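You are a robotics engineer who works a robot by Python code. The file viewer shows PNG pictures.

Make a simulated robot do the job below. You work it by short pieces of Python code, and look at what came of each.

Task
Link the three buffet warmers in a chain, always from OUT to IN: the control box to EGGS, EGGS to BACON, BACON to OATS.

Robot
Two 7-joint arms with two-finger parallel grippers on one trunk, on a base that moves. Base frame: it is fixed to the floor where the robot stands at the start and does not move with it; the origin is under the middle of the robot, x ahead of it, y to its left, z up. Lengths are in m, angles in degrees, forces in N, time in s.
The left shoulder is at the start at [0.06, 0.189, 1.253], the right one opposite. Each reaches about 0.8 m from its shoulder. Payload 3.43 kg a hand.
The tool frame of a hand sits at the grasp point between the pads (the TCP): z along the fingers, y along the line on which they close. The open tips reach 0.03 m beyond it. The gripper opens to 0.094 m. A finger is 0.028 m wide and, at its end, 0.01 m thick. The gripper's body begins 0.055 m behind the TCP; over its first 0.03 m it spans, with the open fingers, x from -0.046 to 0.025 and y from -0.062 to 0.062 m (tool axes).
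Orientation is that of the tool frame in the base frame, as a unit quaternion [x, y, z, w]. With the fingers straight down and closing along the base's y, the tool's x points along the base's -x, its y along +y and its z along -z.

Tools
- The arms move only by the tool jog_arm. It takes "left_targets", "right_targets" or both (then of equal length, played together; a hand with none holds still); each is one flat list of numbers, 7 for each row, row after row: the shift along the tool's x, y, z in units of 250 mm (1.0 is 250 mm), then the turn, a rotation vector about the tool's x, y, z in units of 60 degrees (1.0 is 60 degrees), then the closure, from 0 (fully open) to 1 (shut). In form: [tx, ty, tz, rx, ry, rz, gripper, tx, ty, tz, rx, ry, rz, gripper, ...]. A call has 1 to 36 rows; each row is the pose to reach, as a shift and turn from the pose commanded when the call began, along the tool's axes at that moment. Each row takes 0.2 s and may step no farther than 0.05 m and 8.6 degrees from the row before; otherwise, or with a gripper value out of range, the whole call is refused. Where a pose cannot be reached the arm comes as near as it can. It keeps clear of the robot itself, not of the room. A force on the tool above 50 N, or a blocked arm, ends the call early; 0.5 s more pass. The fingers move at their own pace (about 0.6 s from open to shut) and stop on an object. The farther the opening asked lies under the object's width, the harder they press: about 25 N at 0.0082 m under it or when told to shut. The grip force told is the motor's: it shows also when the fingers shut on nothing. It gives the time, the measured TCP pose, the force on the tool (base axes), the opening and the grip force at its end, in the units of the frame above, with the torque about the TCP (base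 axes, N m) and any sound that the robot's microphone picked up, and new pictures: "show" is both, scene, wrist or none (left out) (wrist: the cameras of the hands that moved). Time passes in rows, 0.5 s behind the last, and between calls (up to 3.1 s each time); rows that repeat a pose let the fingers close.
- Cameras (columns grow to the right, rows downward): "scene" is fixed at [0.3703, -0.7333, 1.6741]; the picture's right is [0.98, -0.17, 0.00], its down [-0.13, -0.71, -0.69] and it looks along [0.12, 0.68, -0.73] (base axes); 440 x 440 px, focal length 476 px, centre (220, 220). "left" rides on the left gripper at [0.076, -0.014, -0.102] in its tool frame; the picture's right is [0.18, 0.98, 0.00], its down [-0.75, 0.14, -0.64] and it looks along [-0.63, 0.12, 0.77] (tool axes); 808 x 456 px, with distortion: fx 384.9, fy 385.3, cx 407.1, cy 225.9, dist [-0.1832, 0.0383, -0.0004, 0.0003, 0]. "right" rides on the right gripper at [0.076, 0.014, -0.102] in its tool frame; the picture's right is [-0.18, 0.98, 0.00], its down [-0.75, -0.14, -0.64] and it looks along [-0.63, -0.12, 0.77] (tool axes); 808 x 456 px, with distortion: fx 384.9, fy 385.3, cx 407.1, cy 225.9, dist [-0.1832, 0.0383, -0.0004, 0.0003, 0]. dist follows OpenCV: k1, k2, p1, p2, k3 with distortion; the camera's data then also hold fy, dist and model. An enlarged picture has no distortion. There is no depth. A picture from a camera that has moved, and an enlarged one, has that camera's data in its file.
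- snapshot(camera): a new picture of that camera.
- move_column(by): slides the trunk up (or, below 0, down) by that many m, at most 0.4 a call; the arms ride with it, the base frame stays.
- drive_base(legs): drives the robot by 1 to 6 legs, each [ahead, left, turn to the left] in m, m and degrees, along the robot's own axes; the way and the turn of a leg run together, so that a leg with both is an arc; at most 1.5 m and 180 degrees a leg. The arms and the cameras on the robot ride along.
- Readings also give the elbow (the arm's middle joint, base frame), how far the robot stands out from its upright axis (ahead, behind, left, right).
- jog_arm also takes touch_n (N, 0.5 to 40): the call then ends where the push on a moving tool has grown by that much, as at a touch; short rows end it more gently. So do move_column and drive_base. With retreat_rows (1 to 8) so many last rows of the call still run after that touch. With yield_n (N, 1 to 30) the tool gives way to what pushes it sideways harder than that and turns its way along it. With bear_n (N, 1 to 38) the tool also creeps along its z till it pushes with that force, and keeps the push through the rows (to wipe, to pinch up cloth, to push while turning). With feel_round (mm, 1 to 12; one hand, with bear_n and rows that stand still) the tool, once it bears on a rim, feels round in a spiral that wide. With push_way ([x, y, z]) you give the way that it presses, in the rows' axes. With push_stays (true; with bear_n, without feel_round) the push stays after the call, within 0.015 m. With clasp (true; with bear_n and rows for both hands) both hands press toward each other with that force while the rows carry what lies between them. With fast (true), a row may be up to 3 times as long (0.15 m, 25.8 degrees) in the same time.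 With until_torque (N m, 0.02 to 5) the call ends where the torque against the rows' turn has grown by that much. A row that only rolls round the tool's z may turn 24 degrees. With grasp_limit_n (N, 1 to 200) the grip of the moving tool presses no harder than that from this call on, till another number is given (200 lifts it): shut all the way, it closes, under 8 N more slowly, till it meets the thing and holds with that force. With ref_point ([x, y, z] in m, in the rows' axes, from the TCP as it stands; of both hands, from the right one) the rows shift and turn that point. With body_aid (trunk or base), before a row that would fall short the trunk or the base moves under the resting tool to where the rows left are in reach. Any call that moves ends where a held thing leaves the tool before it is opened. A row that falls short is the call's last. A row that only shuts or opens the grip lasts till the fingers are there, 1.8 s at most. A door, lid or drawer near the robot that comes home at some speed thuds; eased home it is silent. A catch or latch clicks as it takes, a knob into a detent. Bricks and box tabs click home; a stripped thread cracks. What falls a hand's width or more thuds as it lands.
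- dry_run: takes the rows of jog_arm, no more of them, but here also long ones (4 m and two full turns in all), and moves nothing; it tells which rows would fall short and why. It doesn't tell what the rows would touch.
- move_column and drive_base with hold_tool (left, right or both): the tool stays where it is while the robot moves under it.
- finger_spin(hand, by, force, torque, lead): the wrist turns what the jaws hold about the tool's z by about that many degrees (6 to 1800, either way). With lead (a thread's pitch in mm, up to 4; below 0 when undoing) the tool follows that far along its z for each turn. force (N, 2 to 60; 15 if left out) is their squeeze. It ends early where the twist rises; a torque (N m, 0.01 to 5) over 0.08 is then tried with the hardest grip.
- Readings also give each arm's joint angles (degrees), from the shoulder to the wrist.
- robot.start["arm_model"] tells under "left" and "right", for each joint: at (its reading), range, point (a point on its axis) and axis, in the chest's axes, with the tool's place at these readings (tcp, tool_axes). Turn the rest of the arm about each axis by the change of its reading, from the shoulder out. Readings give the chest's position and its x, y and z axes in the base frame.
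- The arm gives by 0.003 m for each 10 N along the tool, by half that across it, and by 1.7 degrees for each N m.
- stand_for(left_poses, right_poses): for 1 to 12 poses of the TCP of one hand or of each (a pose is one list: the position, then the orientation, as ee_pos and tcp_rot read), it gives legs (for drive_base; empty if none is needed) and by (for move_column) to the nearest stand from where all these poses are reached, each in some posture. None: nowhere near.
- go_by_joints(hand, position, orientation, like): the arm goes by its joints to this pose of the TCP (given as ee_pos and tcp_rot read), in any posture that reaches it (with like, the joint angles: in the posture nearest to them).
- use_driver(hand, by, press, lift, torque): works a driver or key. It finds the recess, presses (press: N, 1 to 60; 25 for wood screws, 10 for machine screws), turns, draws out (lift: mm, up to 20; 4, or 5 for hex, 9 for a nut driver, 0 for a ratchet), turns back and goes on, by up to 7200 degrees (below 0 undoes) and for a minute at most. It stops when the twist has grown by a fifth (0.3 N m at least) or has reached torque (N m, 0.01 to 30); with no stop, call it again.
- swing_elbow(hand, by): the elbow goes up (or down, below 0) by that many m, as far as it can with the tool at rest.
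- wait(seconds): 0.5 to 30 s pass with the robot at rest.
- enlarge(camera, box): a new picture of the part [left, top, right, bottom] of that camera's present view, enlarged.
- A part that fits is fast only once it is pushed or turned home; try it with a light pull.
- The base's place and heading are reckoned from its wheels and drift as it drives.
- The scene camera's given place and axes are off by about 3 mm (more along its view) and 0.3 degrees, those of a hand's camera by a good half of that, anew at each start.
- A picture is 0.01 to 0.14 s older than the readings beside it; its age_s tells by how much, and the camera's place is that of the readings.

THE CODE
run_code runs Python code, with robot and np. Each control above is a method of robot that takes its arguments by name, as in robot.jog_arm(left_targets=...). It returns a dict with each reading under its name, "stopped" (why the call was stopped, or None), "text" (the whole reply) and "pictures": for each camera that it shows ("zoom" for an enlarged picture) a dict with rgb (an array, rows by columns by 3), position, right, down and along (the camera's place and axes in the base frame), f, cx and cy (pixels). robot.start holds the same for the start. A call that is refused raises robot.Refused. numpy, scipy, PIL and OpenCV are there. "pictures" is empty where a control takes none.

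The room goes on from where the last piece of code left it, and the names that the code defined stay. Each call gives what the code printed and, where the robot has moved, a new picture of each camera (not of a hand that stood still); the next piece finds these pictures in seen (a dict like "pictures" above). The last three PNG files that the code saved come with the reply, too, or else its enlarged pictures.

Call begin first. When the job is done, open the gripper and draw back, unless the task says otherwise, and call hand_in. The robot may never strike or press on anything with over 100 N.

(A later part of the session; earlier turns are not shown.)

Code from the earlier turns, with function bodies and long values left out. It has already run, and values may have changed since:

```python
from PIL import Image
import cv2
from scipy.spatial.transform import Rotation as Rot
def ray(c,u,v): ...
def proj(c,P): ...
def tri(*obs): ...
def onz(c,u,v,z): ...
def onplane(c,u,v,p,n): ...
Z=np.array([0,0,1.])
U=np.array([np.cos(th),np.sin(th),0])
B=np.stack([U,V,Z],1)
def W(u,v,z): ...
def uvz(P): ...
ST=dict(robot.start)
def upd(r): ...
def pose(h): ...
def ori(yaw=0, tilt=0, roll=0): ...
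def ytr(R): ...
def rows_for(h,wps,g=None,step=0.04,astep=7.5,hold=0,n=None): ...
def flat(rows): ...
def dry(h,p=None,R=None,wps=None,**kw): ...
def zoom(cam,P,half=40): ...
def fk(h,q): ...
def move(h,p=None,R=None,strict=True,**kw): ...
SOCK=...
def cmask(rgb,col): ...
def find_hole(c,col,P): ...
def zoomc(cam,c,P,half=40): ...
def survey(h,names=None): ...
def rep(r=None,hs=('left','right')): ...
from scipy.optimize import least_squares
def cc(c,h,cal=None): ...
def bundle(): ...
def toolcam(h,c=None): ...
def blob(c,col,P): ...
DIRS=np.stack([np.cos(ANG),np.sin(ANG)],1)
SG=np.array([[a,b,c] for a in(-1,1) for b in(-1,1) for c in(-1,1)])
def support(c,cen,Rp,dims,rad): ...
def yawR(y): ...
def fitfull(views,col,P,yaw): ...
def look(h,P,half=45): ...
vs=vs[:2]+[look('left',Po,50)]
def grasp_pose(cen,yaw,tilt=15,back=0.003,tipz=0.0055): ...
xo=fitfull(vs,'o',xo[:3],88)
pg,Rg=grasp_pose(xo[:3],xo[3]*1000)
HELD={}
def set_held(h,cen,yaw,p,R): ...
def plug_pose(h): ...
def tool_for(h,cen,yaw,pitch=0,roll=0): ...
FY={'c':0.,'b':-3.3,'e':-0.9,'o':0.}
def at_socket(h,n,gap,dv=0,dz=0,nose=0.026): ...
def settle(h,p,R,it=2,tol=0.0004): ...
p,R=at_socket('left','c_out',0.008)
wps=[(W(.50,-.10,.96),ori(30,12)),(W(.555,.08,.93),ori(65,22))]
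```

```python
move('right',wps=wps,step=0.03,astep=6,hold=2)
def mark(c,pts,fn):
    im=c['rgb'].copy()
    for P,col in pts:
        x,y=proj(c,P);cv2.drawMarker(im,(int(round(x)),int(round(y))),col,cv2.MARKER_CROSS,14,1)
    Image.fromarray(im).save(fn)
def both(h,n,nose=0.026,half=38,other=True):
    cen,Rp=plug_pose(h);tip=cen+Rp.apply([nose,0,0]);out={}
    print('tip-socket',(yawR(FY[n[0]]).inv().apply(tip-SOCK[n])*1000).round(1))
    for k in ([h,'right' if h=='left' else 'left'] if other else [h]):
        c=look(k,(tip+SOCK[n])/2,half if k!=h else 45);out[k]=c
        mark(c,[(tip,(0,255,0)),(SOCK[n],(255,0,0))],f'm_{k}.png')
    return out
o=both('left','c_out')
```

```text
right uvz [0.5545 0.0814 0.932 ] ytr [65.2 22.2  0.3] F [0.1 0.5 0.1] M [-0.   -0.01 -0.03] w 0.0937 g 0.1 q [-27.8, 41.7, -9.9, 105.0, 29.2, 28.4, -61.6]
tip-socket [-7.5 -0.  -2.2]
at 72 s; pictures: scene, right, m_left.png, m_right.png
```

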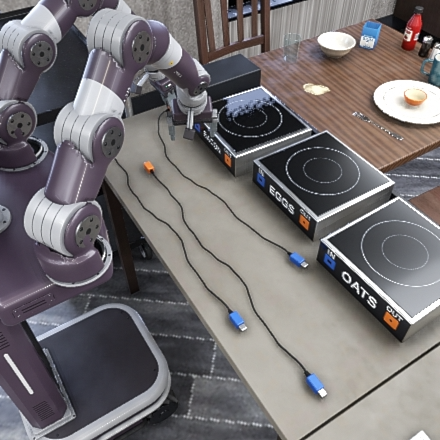

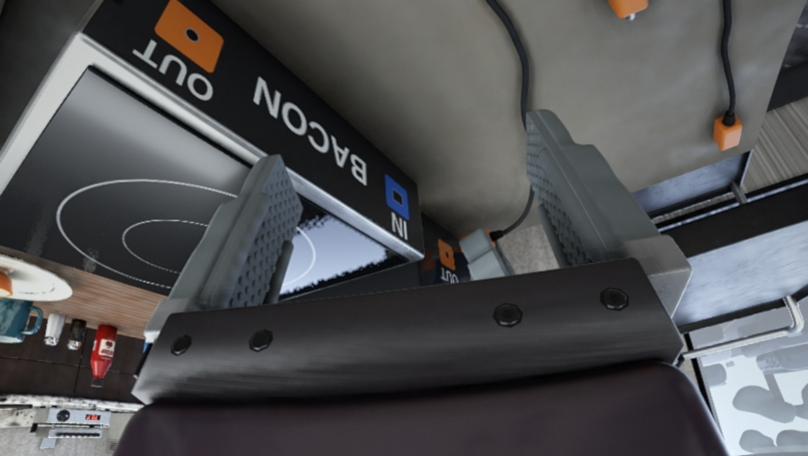

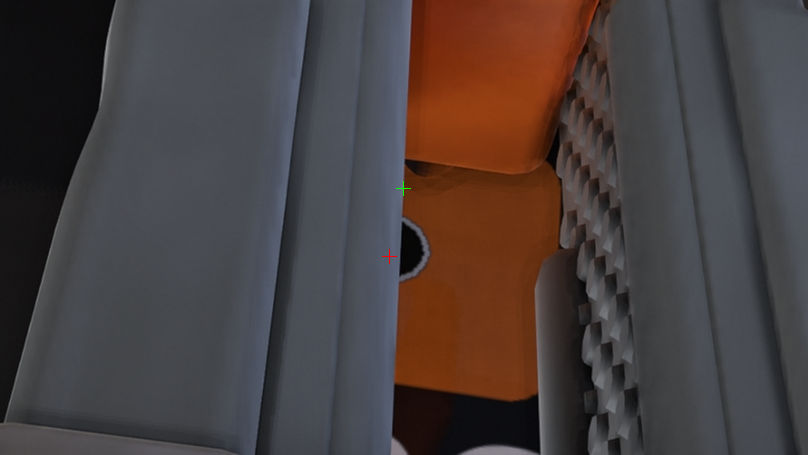

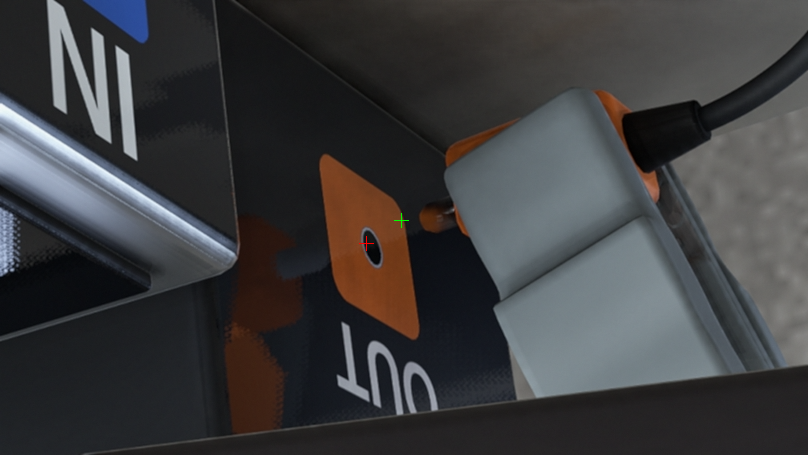

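```python
hP,e1=tri((o['left'],393,249),(o['right'],372,247));tP,e2=tri((o['left'],418,150),(o['right'],434,216))
print(uvz(hP),e1,uvz(tP),e2,uvz(tP-hP)*1000)
rep(None)
cen,Rp=plug_pose('left');print(uvz(cen),Rp.inv().apply(tP-cen))
for k in o: print(k,o[k]['f']/((hP-o[k]['position'])@o[k]['along'])/1000,'px/mm')
```

```text
[0.6583 0.3253 0.8371] [0.0004, 0.0004] [0.6456 0.3255 0.8351] [0.0003, 0.0003] [-12.695    0.1967  -1.934 ]
left uvz [0.6164 0.325  0.8588] ytr [ 0.1 15.2 -0.6] F [-0.5  0.9  0.5] M [ 0.01 -0.02  0.01] w 0.0169 g 24.5 q [18.4, 40.0, 12.5, 89.8, 13.2, 23.6, -29.6]
right uvz [0.5545 0.0814 0.932 ] ytr [65.2 22.2  0.3] F [ 0.6 -0.5 -0.2] M [-0.   -0.01 -0.03] w 0.0937 g 0.1 q [-27.8, 41.7, -9.9, 105.0, 29.2, 28.4, -61.6]
[0.626  0.3251 0.8343] [0.0196 0.0004 0.0008]
left 11.053725901417593 px/mm
right 5.586638934403782 px/mm
at 72 s; pictures: none, as the robot has not moved
```

```python
def rel(h,d,n=None,**kw):
    p,R=pose(h)
    if n: d=yawR(FY[n[0]]).apply(d)
    else: d=B@np.array(d,float)
    return move(h,p+d,R,**kw)
rel('left',[0.008,-0.0002,0.0019],step=0.003,hold=2)
o=both('left','c_out',nose=0.0196)
```

```text
left uvz [0.6243 0.324  0.861 ] ytr [ 0.1 15.3 -0.6] F [ 0.1 -0.  -0.1] M [-0.02 -0.01  0.01] w 0.0165 g 25.4 q [17.9, 41.1, 11.7, 88.1, 12.2, 25.0, -28.1]
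tip-socket [-5.9 -1.   0.1]
at 74 s; pictures: scene, left, m_left.png, m_right.png
```

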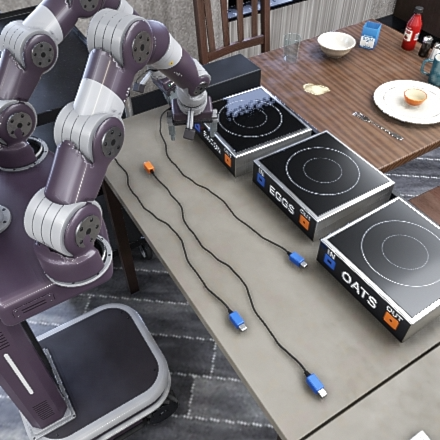

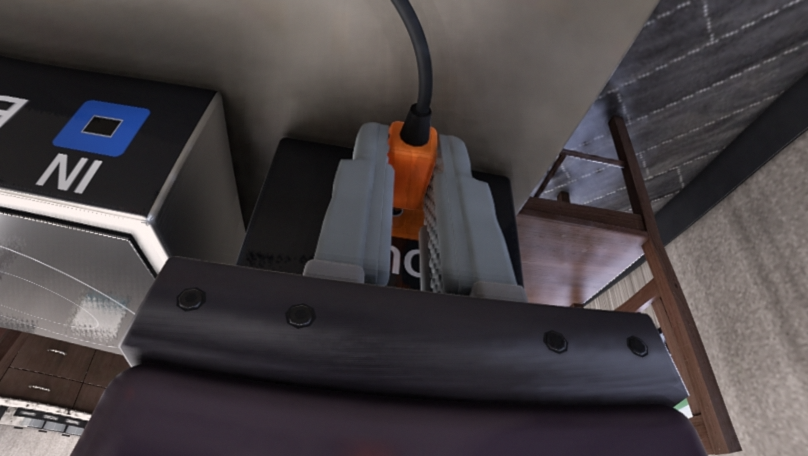

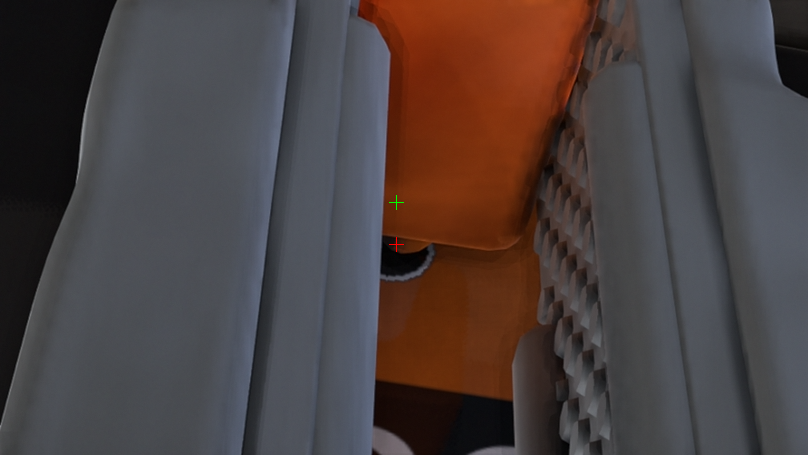

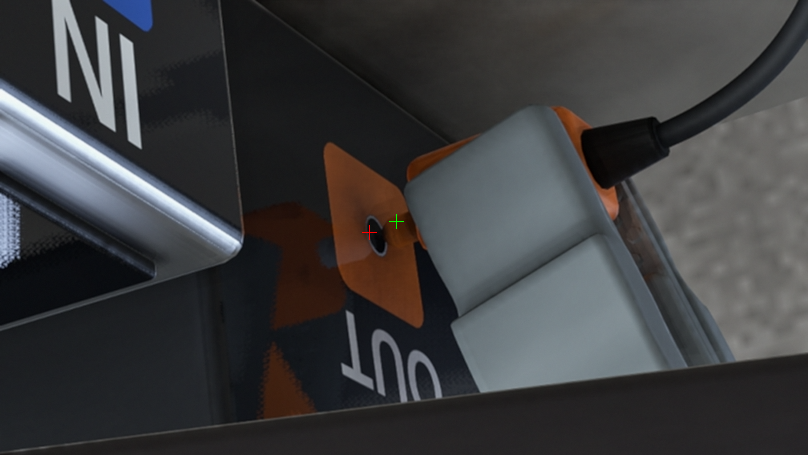

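```python
r=rel('left',[0.013,0,0],step=0.001,touch_n=5,hold=2);print(r['text'])
o=both('left','c_out',nose=0.0196)
```

```text
STOPPED: stopped in row 8 (left hand): the force on the tool changed by as much as was asked; the commanded pose now lies on the row's line, as far along as the tool got
  | stopped in row 8 (left hand) the force on the tool changed by as much as was asked; the commanded pose now lies on the row's line, as far along as the tool got
left uvz [0.6292 0.3233 0.8609] ytr [-0.1 15.2 -0.3] F [-2.1  0.3  1. ] M [0.01 0.07 0.02] w 0.0165 g 25.0 q [17.5, 42.0, 11.2, 86.9, 11.1, 25.9, -26.9]
t: 75.7
left_ee_pos: [0.4576, 0.5395, 0.8609]
left_tcp_rot: [-0.193, 0.972, 0.023, 0.13]
left_wrist_force: [-2.1, -0.5, 1.0]
left_moment: [-0.02, 0.07, 0.02]
left_width: 0.0165
left_grip_force: 25.0
left_joint angles: [17.5, 42.0, 11.2, 86.9, 11.1, 25.9, -26.9]
left_elbow: [0.2526, 0.3917, 1.2483]
right_ee_pos: [0.4811, 0.2873, 0.9319]
right_tcp_rot: [-0.679, 0.708, 0.135, 0.137]
right_wrist_force: [0.0, -0.2, 0.1]
right_moment: [-0.04, -0.01, 0.0]
right_width: 0.0937
right_grip_force: 0.0
right_joint angles: [-27.7, 41.7, -9.9, 104.9, 29.2, 28.4, -61.5]
right_elbow: [0.3417, 0.0452, 1.2941]
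left joints allow a turn about the tool's z of: [140.0, -200.0]
trunk travel left (down, up): [-0.633, 0.357]
robot x, y, heading: [0.0728, 0.0301, 22.2]
stands out: [0.577, 0.26, 0.377, 0.276]
chest position: [0.0752, 0.0313, 1.06]
chest axes: [[0.9248, 0.3803, -0.0017], [-0.3803, 0.9248, -0.0009], [0.0012, 0.0015, 1.0]]
stopped in row 8 (left hand): the force on the tool changed by as much as was asked; the commanded pose now lies on the row's line, as far along as the tool got
tip-socket [-1.1 -1.7 -0.1]
at 76 s; pictures: scene, left, m_left.png, m_right.png
```

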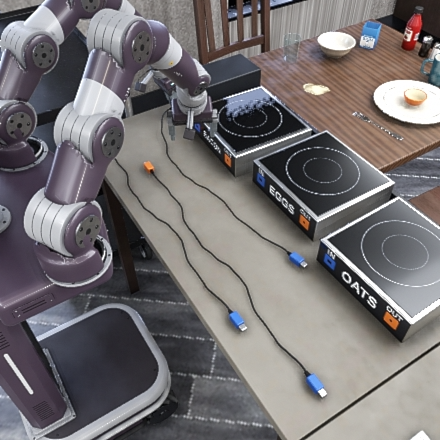

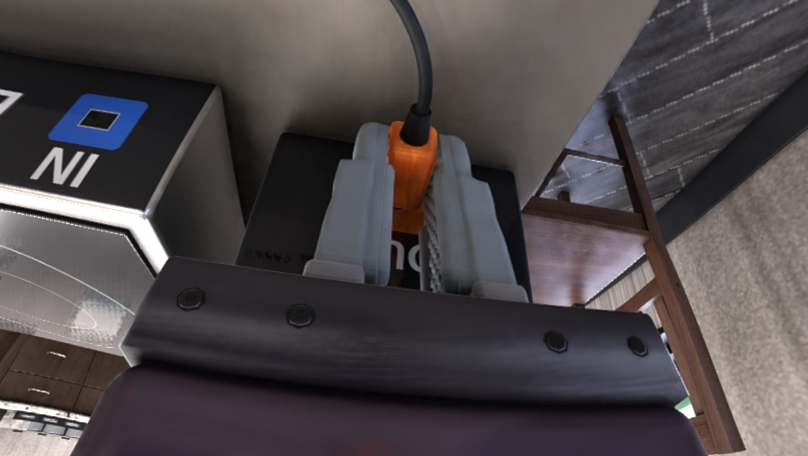

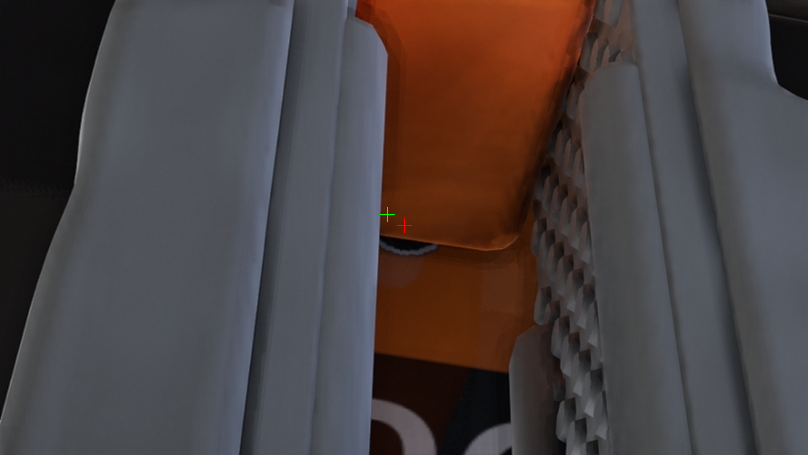

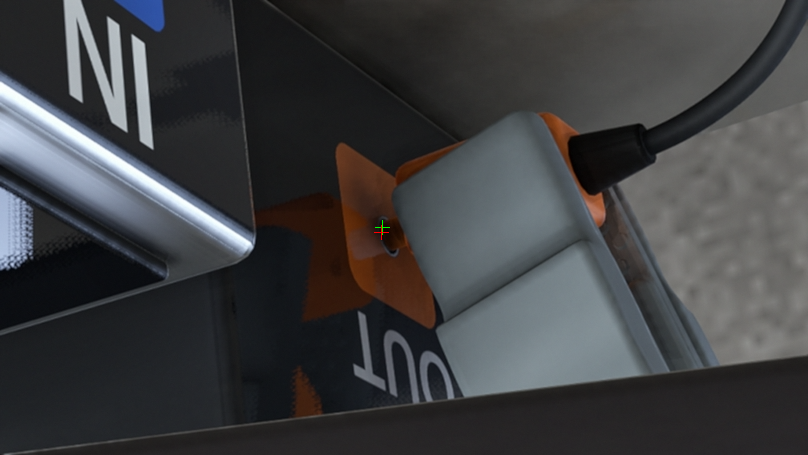

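```python
rel('left',[0,0.0002,0.0004],hold=3)
r=rel('left',[0.010,0,0],step=0.0007,touch_n=10,hold=2)
r=upd(robot.wait(seconds=0.6));rep(r,('left',))
o=both('left','c_out',nose=0.0196)
```

```text
left uvz [0.6293 0.3234 0.8609] ytr [-0.1 15.2 -0.3] F [-1.7  0.2  0.1] M [0.02 0.01 0.05] w 0.0165 g 25.1 q [17.5, 41.9, 11.2, 86.9, 11.2, 25.9, -27.0]
STOPPED: stopped in row 11 (left hand): the force on the tool changed by as much as was asked; the commanded pose now lies on the row's line, as far along as the tool got
  | stopped in row 11 (left hand) the force on the tool changed by as much as was asked; the commanded pose now lies on the row's line, as far along as the tool got
left uvz [0.6315 0.323  0.8615] ytr [-0.1 15.2 -0.4] F [-1.6 -0.4  0.1] M [0.03 0.04 0.03] w 0.0165 g 25.2 q [17.5, 42.4, 11.0, 86.2, 11.0, 26.4, -26.6]
left uvz [0.6315 0.3231 0.8615] ytr [-0.1 15.  -0.5] F [-2.1  0.1 -0.4] M [0.01 0.05 0.02] w 0.0165 g 25.0 q [17.5, 42.4, 11.0, 86.2, 11.0, 26.4, -26.6]
tip-socket [ 1.1 -2.   0.4]
at 80 s; pictures: scene, m_left.png, m_right.png
```

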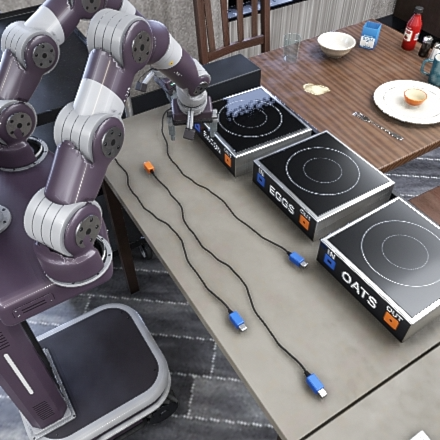

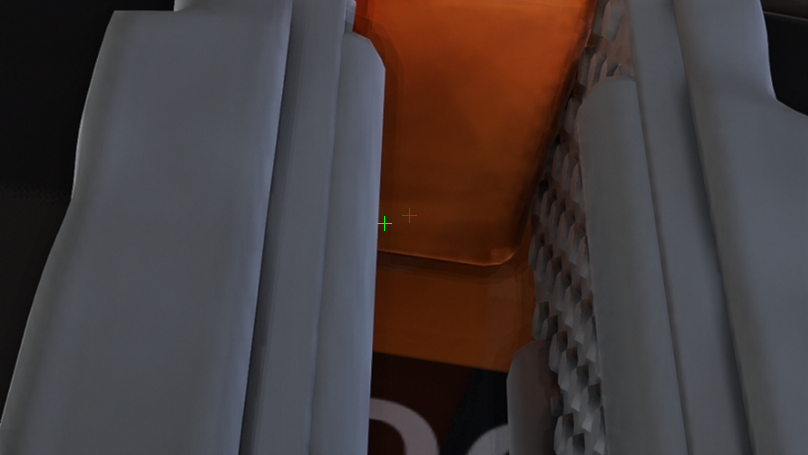

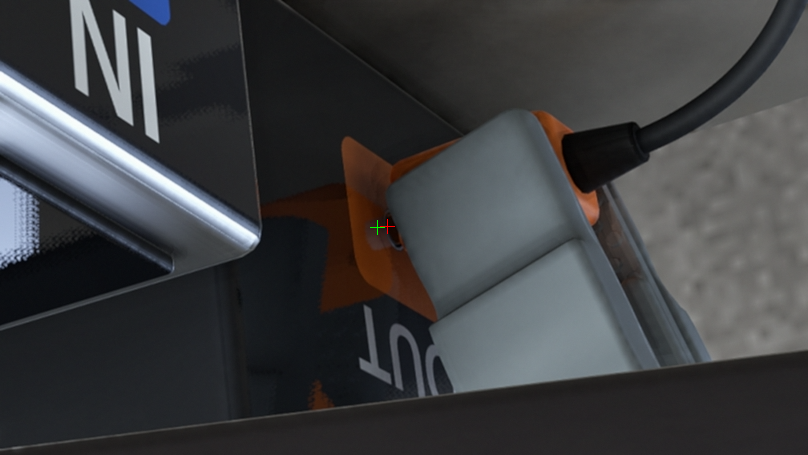

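```python
def push_steps(h,n,fmax=20,step=0.001,maxn=12):
    Rf=yawR(FY[n[0]])
    for i in range(maxn):
        r=rel(h,[step,0,0],n=n,hold=3,quiet=True)
        F=Rf.inv().apply(r[h+'_mean force']);p,R=pose(h)
        extra=[l for l in r['text'].split('\n') if any(w in l.lower() for w in('sound','click','heard','thud','micro'))]
        print(i,uvz(p),ytr(R).round(1),F.round(1),ST[h+'_width'],extra)
        if -F[0]>fmax or np.hypot(F[1],F[2])>8: break
    return r
r=push_steps('left','c_out',fmax=18,maxn=9)
o=both('left','c_out',nose=0.0196)
```

```text
0 [0.6315 0.3231 0.8616] [-0.1 14.9 -0.5] [-4.7 -0.6  0.8] 0.0165 []
1 [0.6316 0.3233 0.8616] [-0.2 14.8 -0.6] [-6.4 -1.6  1.9] 0.0165 []
2 [0.6317 0.3233 0.8617] [-0.1 14.6 -0.6] [-8.4 -1.3  1.9] 0.0165 []
3 [0.6318 0.3232 0.8618] [-0.1 14.5 -0.6] [-11.7  -1.3   2.7] 0.0165 []
4 [0.6321 0.3232 0.8619] [-0.  14.4 -0.6] [-13.2   0.    2.9] 0.0165 []
5 [0.6346 0.3236 0.8617] [-0.  14.5 -0.5] [-9.9 -0.2  2.5] 0.0165 ['heard: snap']
6 [0.6366 0.3234 0.8605] [-0.  14.5 -0.5] [-10.3  -1.5   2.4] 0.0165 []
7 [0.6367 0.3234 0.8606] [-0.4 14.4 -0.7] [-11.4  -1.4   2.5] 0.0165 []
8 [0.6368 0.3234 0.8606] [-0.1 14.3 -0.5] [-13.5  -0.3   2.3] 0.0165 []
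tip-socket [ 6.1 -1.7 -0.8]
at 88 s; pictures: scene, left, m_left.png, m_right.png
```

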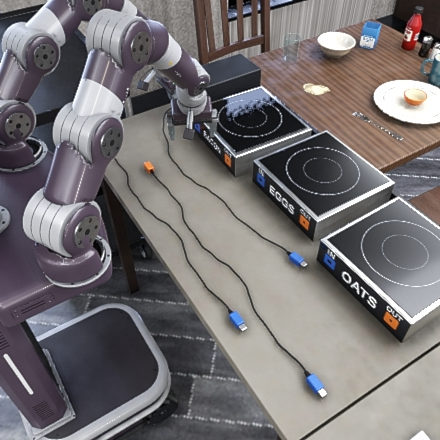

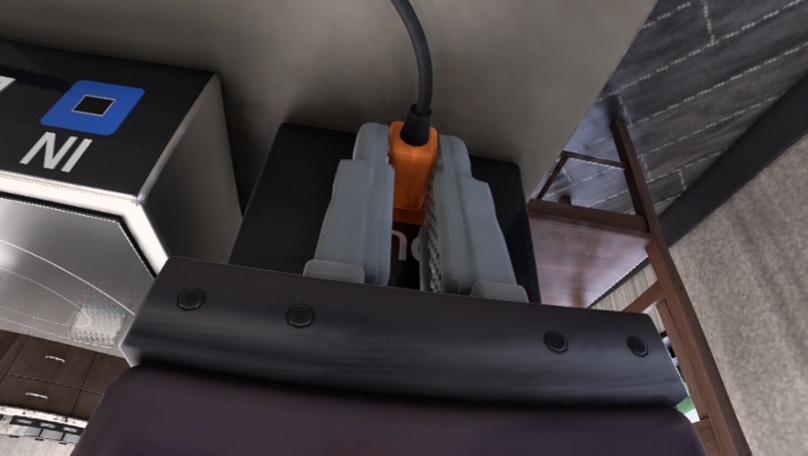

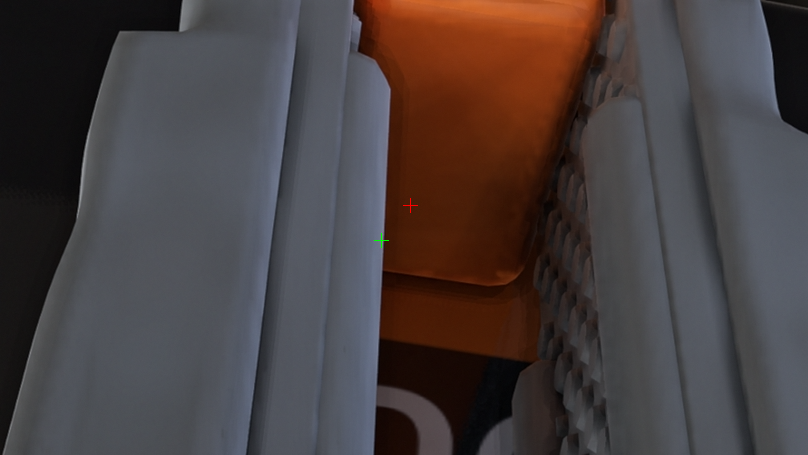

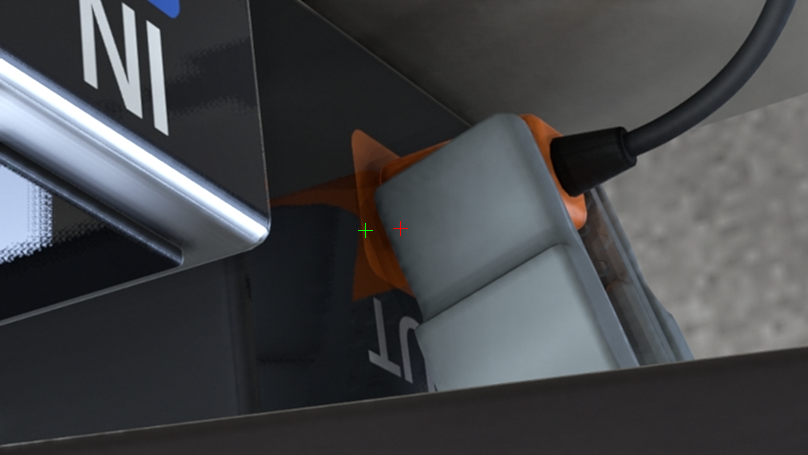

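```python
r=push_steps('left','c_out',fmax=17,maxn=3)
def unload(h,n,target=0.,it=5):
    Rf=yawR(FY[n[0]])
    r=upd(robot.wait(seconds=0.6))
    for i in range(it):
        F=Rf.inv().apply(r[h+'_mean force'] if h+'_mean force' in r else r[h+'_wrist_force'])
        e=F-np.array([target,0,0])
        print('  F',F.round(1),uvz(pose(h)[0]))
        if np.linalg.norm(e)<1.0: break
        d=np.clip(e*np.array([0.00036,0.00022,0.0002]),-0.005,0.005)
        r=rel(h,d,n=n,hold=3,quiet=True)
    return r
unload('left','c_out')
unload('left','c_out',target=3.0,it=3)
unload('left','c_out',it=3)
```

```text
0 [0.6371 0.3234 0.8608] [-0.3 14.1 -0.4] [-16.1  -0.6   2.5] 0.0165 []
1 [0.6371 0.3234 0.8608] [-0.3 14.1 -0.4] [-16.4  -0.6   2.5] 0.0165 []
2 [0.6372 0.3236 0.8609] [-0.3 13.9 -0.6] [-19.   -1.1   3. ] 0.0165 []
  F [-18.5  -1.1   2.7] [0.6372 0.3236 0.8609]
  F [-10.5   0.3   0.3] [0.6371 0.3234 0.8607]
  F [-1.5  0.5 -1.3] [0.6367 0.3234 0.8604]
  F [ 2.   0.1 -2.6] [0.6366 0.3233 0.8603]
  F [ 0.  -0.5  0.6] [0.6365 0.3234 0.8603]
  F [-0.8 -0.2  1. ] [0.6366 0.3234 0.8603]
  F [2.3 1.  0.3] [0.6365 0.3233 0.8602]
  F [ 4.6 -0.3 -0.1] [0.6364 0.3234 0.8602]
  F [3.  0.5 0.4] [0.6364 0.3233 0.8602]
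  F [ 0.2 -0.6  1.3] [0.6365 0.3233 0.8603]
  F [-1.6 -0.1  1.3] [0.6365 0.3233 0.8603]
at 101 s; pictures: scene
```

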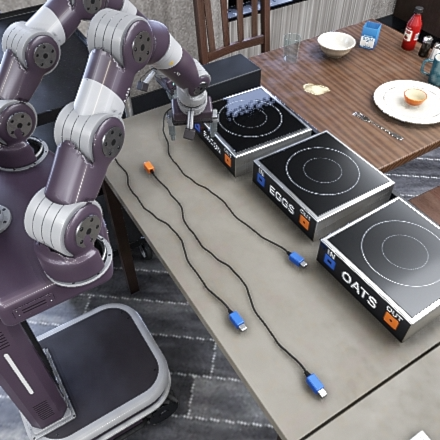

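```python
def release(h,n,up=0.07):
    move(h,None,None,g=0.62,hold=4,quiet=True)
    p,R=pose(h);f=yawR(FY[n[0]]).apply([1,0,0])
    move(h,wps=[(p-f*0.006+Z*0.01,R),(p-f*0.03+Z*up,R)],step=0.012,hold=1)
release('left','c_out')
a=look('right',SOCK['c_out']-U*0.015,38);b=look('left',SOCK['c_out']-U*0.015,50)
```

```text
left uvz [0.6039 0.3243 0.9317] ytr [-0.2 15.3 -0.3] F [ 0.2 -0.2 -0.6] M [-0.01  0.    0.02] w 0.0362 g 0.0 q [18.5, 30.9, 9.9, 93.2, 9.4, 31.7, -25.9]
at 105 s; pictures: scene, left, 208_zoom.png, 210_zoom.png
```

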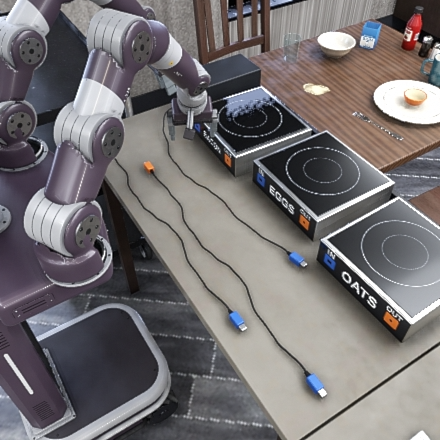

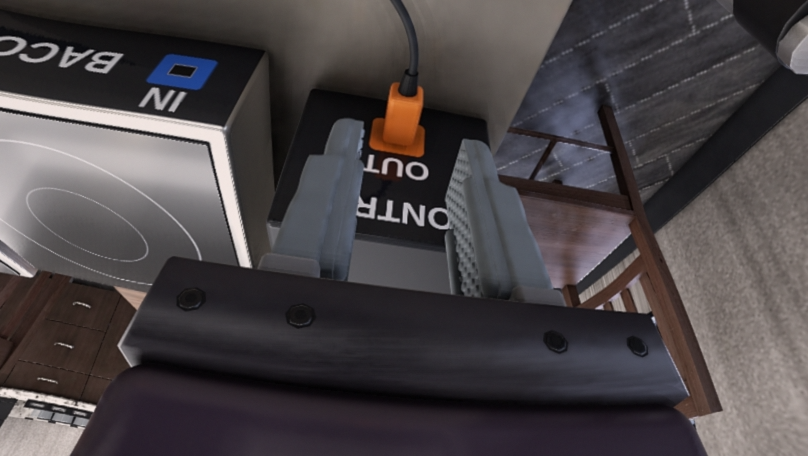

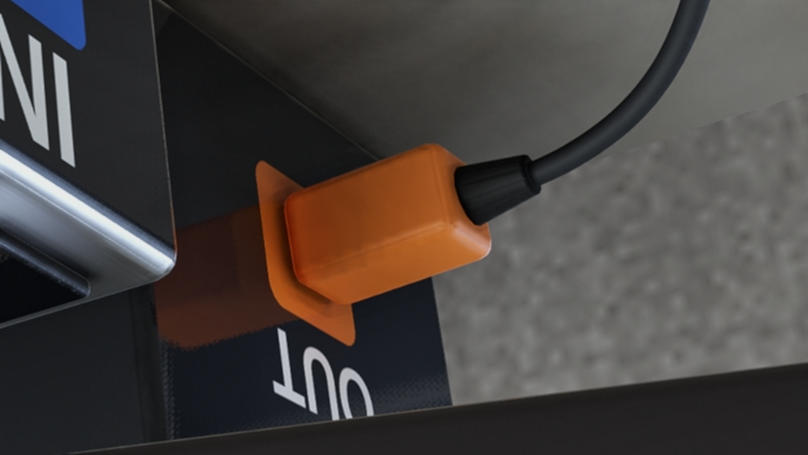

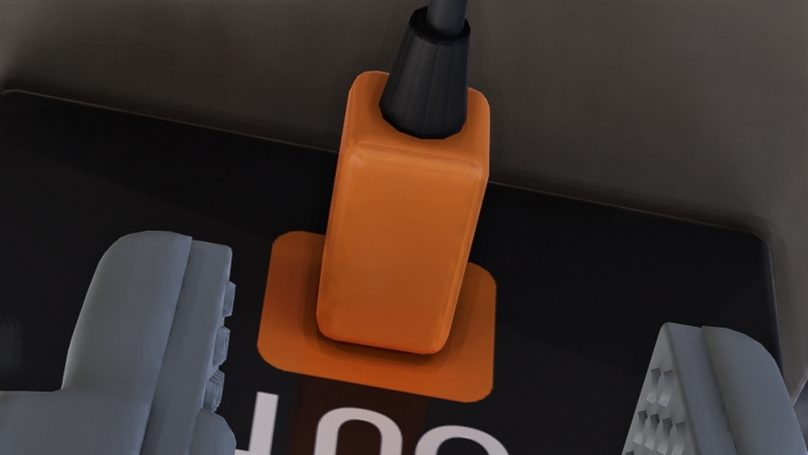

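```python
move('left',W(.48,.30,.96),ori(0,10),quiet=True)
Pb=onz(seen['scene'],298,260,0.812);print(uvz(Pb))
move('right',wps=[(W(.50,-.08,.95),ori(30,12)),(W(.50,-.30,.92),ori(0,10))],g=0.3,step=0.03,astep=6,hold=2)
vs=[look('right',Pb,55)]
move('right',W(.53,-.28,.92),ori(-45,10),hold=2);vs.append(look('right',Pb,55))
move('right',W(.58,-.28,.92),ori(-85,12),hold=2);vs.append(look('right',Pb,55))
```

```text
[ 0.5846 -0.3334  0.812 ]
right uvz [ 0.4987 -0.301   0.9203] ytr [-0.   9.9 -0.1] F [ 0.3 -0.5 -0.1] M [0.01 0.03 0.02] w 0.0661 g 0.0 q [18.8, 26.6, -2.3, 123.2, 8.1, 23.1, -26.1]
right uvz [ 0.5305 -0.279   0.9198] ytr [-45.   10.1   0. ] F [-0.2 -0.2  0.2] M [-0.    0.07 -0.05] w 0.0661 g 0.0 q [9.9, 30.2, -2.2, 116.4, -12.1, 27.8, 45.2]
right uvz [ 0.5799 -0.2804  0.92  ] ytr [-85.1  11.7   0.1] F [ 0.1 -0.3 -0.1] M [-0.01 -0.01  0.  ] w 0.0661 g 0.0 q [6.3, 40.1, -4.2, 99.5, -16.9, 43.2, 90.9]
at 114 s; pictures: scene, right, left, 215_zoom.png, 218_zoom.png, 221_zoom.png
```

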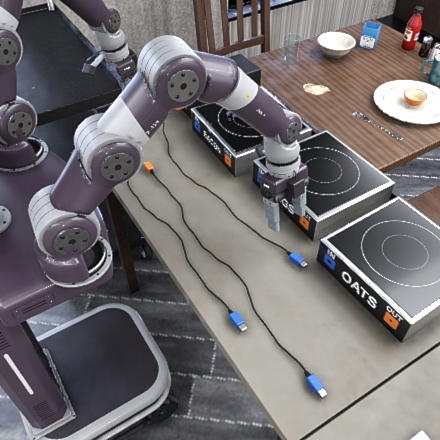

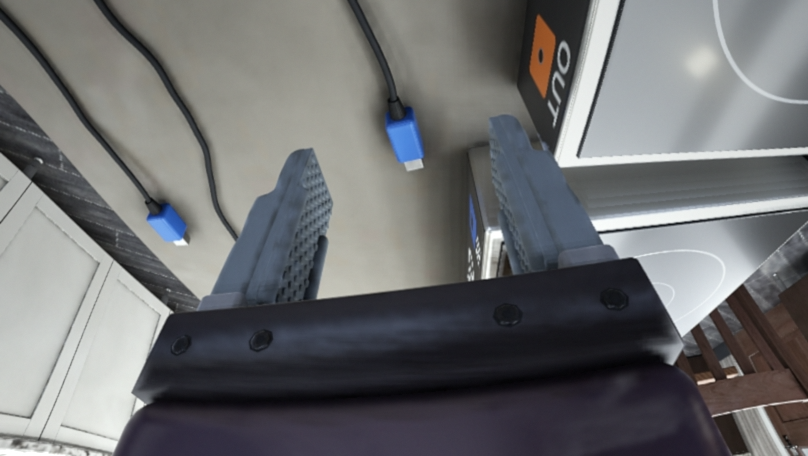

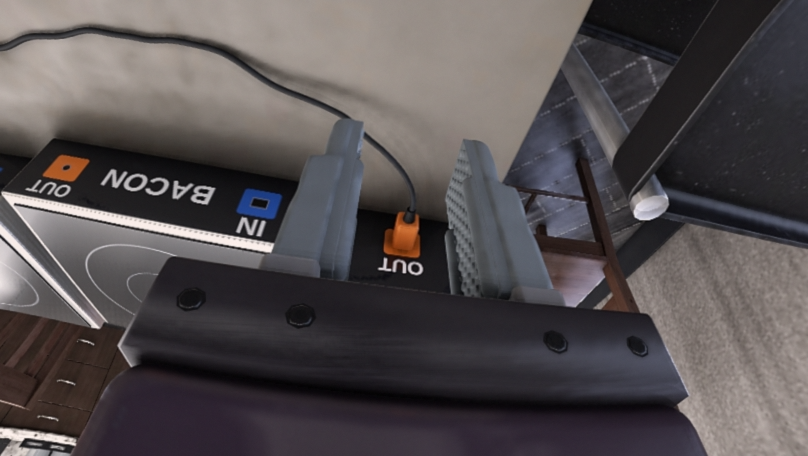

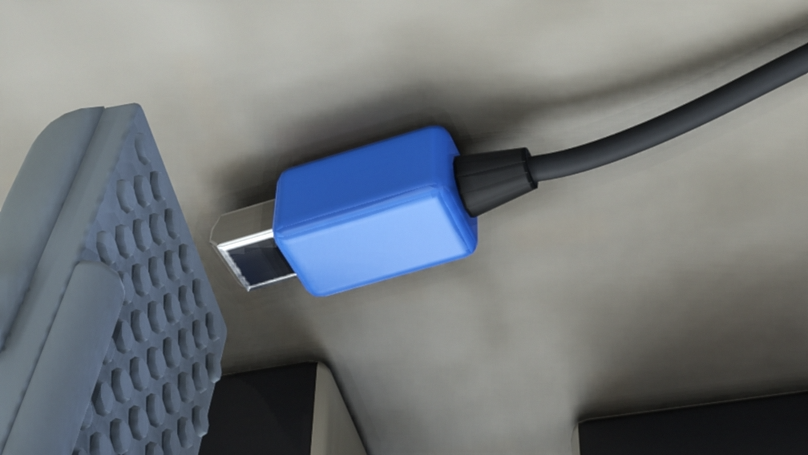

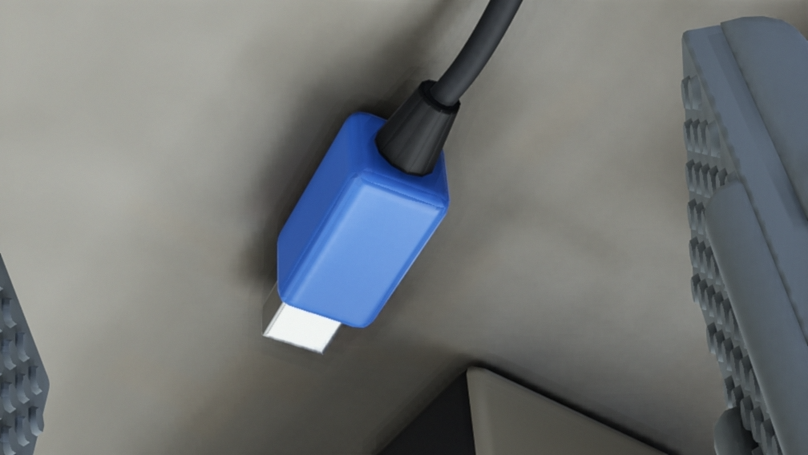

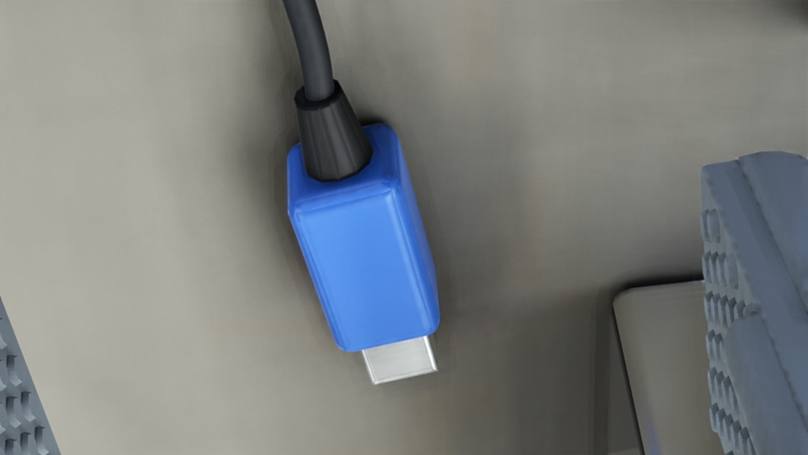

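```python
def cmask(rgb,col):
    hsv=cv2.cvtColor(np.ascontiguousarray(rgb),cv2.COLOR_RGB2HSV).astype(int);h,s,v=hsv[...,0],hsv[...,1],hsv[...,2]
    if col=='o': return (h>=4)&(h<=22)&(s>125)&(v>70)
    return (h>=102)&(h<=122)&(((s>130)&(v>55))|((s>85)&(v>170)))
xb=fitfull(vs,'b',Pb,-78)
Rb=yawR(xb[3]*1000)
for ob in [((vs[0],216,245),(vs[1],263,335),(vs[2],373,385)),((vs[0],248,291),(vs[1],323,353),(vs[2],438,372))]:
    P,e=tri(*ob);print(uvz(P),e,Rb.inv().apply(P-xb[:3]))
def drawbox(c,cen,Rp,dims,fn):
    im=c['rgb'].copy();Ps=cen+Rp.apply(SG*np.array(dims)/2)
    for i in range(8):
        for j in range(i):
            if np.sum(SG[i]!=SG[j])==1: cv2.line(im,tuple(int(round(a)) for a in proj(c,Ps[i])),tuple(int(round(a)) for a in proj(c,Ps[j])),(0,255,0),1)
    Image.fromarray(im).save(fn)
for i in range(3): drawbox(vs[i],xb[:3],Rb,xb[4:7],f'box{i}.png')
```

```text
cen [ 0.5807 -0.3362  0.8088] yaw -80.78277009698537 dims [0.0315 0.0176 0.0177 0.0027] rms 0.36003746428680306
[ 0.5794 -0.3641  0.8123] [0.0004, 0.0003, 0.0002] [ 0.0273 -0.0058  0.0035]
[ 0.5907 -0.362   0.8127] [0.0005, 0.0005, 0.0] [0.0271 0.0058 0.0039]
at 114 s; pictures: box0.png, box1.png, box2.png
```

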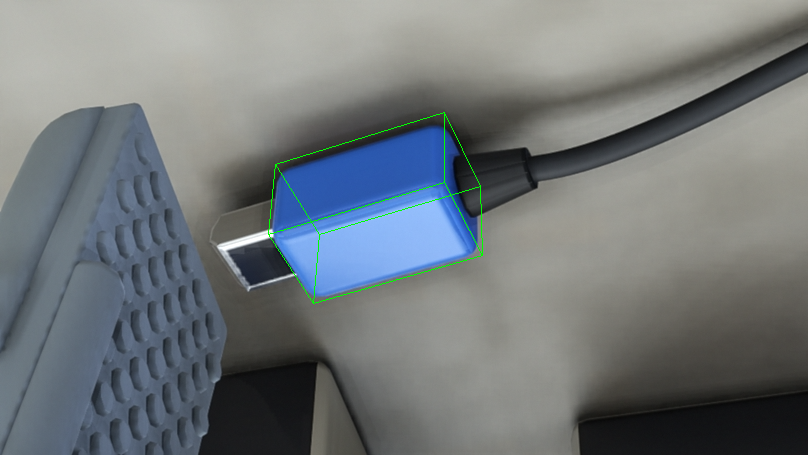

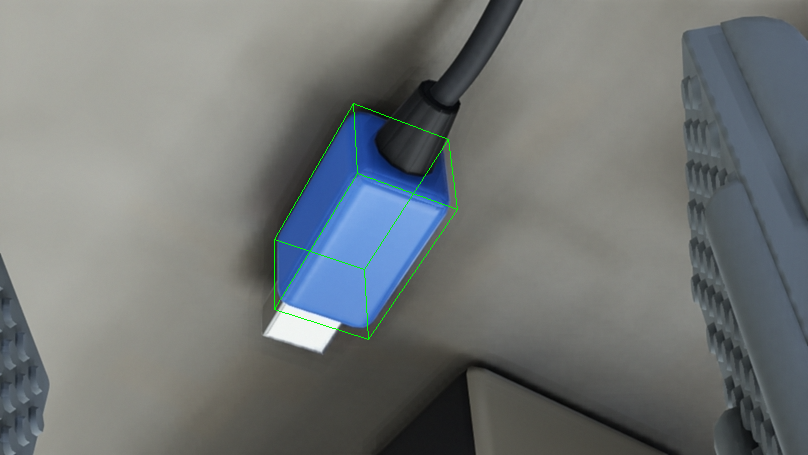

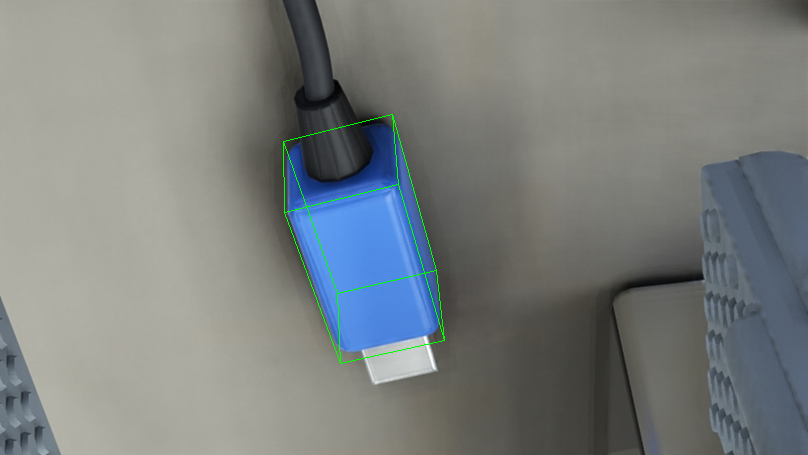

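```python
DIM=np.array([.0317,.0177,.0177])
def fitpose(views,col,P,yaw,z=0.809):
    hs=[(c,(blob(c,col,P)@DIRS.T).max(0)) for c in views]
    def res(x):
        out=[]
        for c,s in hs:
            dep=(x[:3]-c['position'])@c['along']
            out+=list((support(c,x[:3],yawR(x[3]*1000),DIM,.0027)-s)/c['f']*dep*1000)
        out.append((x[2]-z)*1000*3)
        return np.array(out)
    s=least_squares(res,np.r_[P,yaw/1000],loss='soft_l1',f_scale=.3,x_scale=1e-3)
    print('cen',uvz(s.x[:3]),'yaw %.1f'%(s.x[3]*1000),'rms %.2f'%np.sqrt(np.mean(s.fun**2)));return s.x[:3],s.x[3]*1000
def hover(h,col,cen,yaw,tilt=15,g=0.62,rev=False):
    pg,Rg=grasp_pose(cen,yaw+(180 if rev else 0),tilt,back=0 if rev else 0.003,tipz=0.002+0.014*np.sin(np.radians(tilt)))
    move(h,pg+Z*0.07,Rg,g=g,hold=1,step=0.025,astep=6,quiet=True)
    move(h,pg+Z*0.035,Rg,hold=2,step=0.015,quiet=True)
    c=look(h,cen,65)
    cen,yaw=fitpose([c],col,cen,yaw)
    drawbox(c,cen,yawR(yaw),DIM,'hover.png')
    return cen,yaw
def grab(h,cen,yaw,tilt=15,rev=False):
    pg,Rg=grasp_pose(cen,yaw+(180 if rev else 0),tilt,back=0 if rev else 0.003,tipz=0.002+0.014*np.sin(np.radians(tilt)))
    move(h,pg+Z*0.028,Rg,g=0.67,hold=3,quiet=True)
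    r=move(h,pg,Rg,step=0.005,touch_n=4,hold=2)
    if r.get('stopped'): raise RuntimeError('touched')
    move(h,None,None,g=1.0,hold=5)
    p,R=pose(h)
    y=ytr(R)[0]-(180 if rev else 0)
    o=R.inv().apply(cen-p);o[1]=0
    HELD[h]=(o,R.inv()*yawR(y));print('held',o)
cen,yaw=hover('right','b',xb[:3],xb[3]*1000)
grab('right',cen,yaw)
p,R=pose('right')
move('right',p+Z*0.035,R,step=0.01,hold=1)
zg2=look('right',plug_pose('right')[0],70)
```

```text
cen [ 0.5802 -0.3362  0.809 ] yaw -80.9 rms 0.10
right uvz [ 0.5782 -0.3272  0.8346] ytr [-80.8  14.8   0.1] F [-0.1  0.3 -0.2] M [-0.    0.04 -0.03] w 0.031 g 0.0 q [11.1, 48.2, 1.7, 97.3, -28.1, 30.3, 93.6]
right uvz [ 0.5789 -0.3265  0.8345] ytr [-80.8  14.8   0.1] F [-0.2  0.2 -0. ] M [-0.01 -0.02 -0.02] w 0.017 g 24.8 q [11.1, 48.2, 1.7, 97.3, -28.0, 30.4, 93.6]
held [-0.0029  0.      0.0272]
right uvz [ 0.5776 -0.3254  0.8694] ytr [-80.8  14.8   0.1] F [-0.7  1.1 -0.7] M [-0.02 -0.01  0.  ] w 0.017 g 24.9 q [11.0, 44.2, 0.3, 98.4, -25.0, 34.2, 90.1]
at 121 s; pictures: scene, right, hover.png
```

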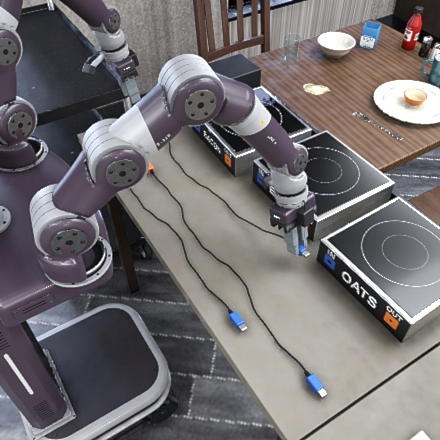

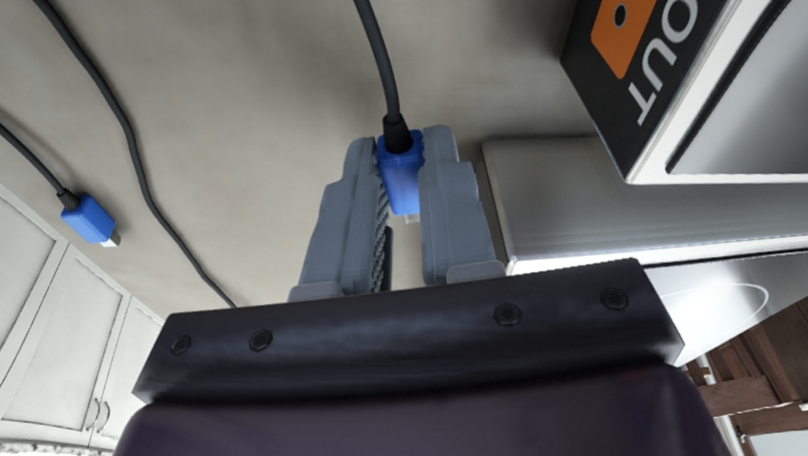

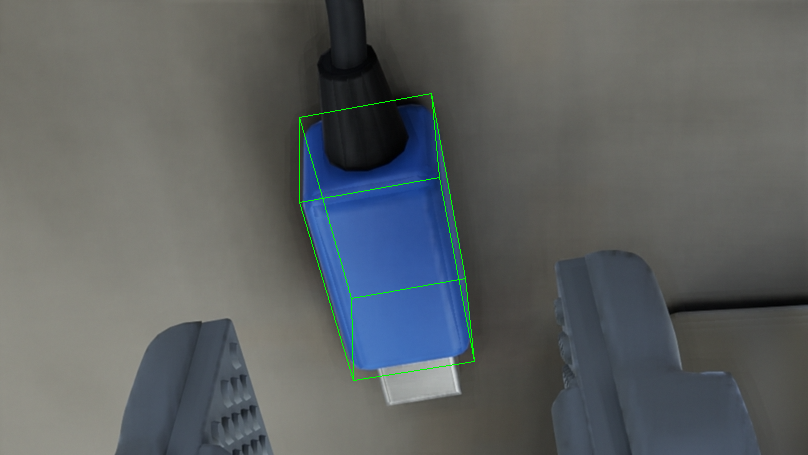

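```python
move('right',wps=[(W(.565,-.22,.875),ori(-50,15)),(W(.575,-.10,.87),ori(-5,15))],step=0.015,astep=5,hold=1)
p,R=at_socket('right','e_in',0.006,nose=0.0275);print(uvz(p),ytr(R));settle('right',p,R)
move('left',W(.545,.13,.935),ori(-62,22),g=0.0,step=0.03,astep=6,hold=2)
def both(h,n,half=38,other=True):
    blue='_in' in n
    cen,Rp=plug_pose(h);Rf=yawR(FY[n[0]]);out={}
    tip=cen+Rp.apply([0.0275 if blue else 0.0225,0,0])
    print('tip-socket',(Rf.inv().apply(tip-SOCK[n])*1000).round(1))
    pts=[(tip,(0,255,0)),(SOCK[n],(255,0,0))]
    if blue:
        pts=[(tip+Rp.apply([0,a*.0058,b*.0038]),(0,255,0)) for a in(-1,1) for b in(-1,1)]+[(SOCK[n]+Rf.apply([0,a*.0072,b*.0053]),(255,0,0)) for a in(-1,1) for b in(-1,1)]
    for k in ([h,'right' if h=='left' else 'left'] if other else [h]):
        c=look(k,(tip+SOCK[n])/2,half if k!=h else 40);out[k]=c
        im=c['rgb'].copy()
        for P,col in pts:
            x,y=proj(c,P);cv2.circle(im,(int(round(x)),int(round(y))),2,col,-1)
        Image.fromarray(im).save(f'm_{k}.png')
    return out
o=both('right','e_in')
```

```text
right uvz [ 0.5778 -0.0994  0.8687] ytr [-5.  14.8 -0.3] F [ 0.3 -0.   0.5] M [0.02 0.   0.01] w 0.017 g 24.9 q [-13.9, 38.4, 2.0, 109.1, -17.3, 17.0, 34.7]
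[ 0.6088 -0.0929  0.8617] [-0.9    14.8118  0.1017]
right uvz [ 0.6105 -0.0908  0.8626] ytr [-0.9 14.9 -0.2] F [ 0.   0.3 -0.8] M [-0.01 -0.03  0.  ] w 0.017 g 25.0 q [-13.5, 44.3, -0.1, 101.1, -11.1, 20.6, 24.2]
left uvz [0.5458 0.1307 0.9355] ytr [-61.7  21.7  -0.1] F [ 0.1 -0.  -0.1] M [-0.   -0.03 -0.03] w 0.094 g 0.1 q [1.4, 16.6, 21.6, 102.9, 36.4, 34.0, -92.6]
tip-socket [-4.6  1.7  0.9]
at 131 s; pictures: scene, right, left, m_right.png, m_left.png
```

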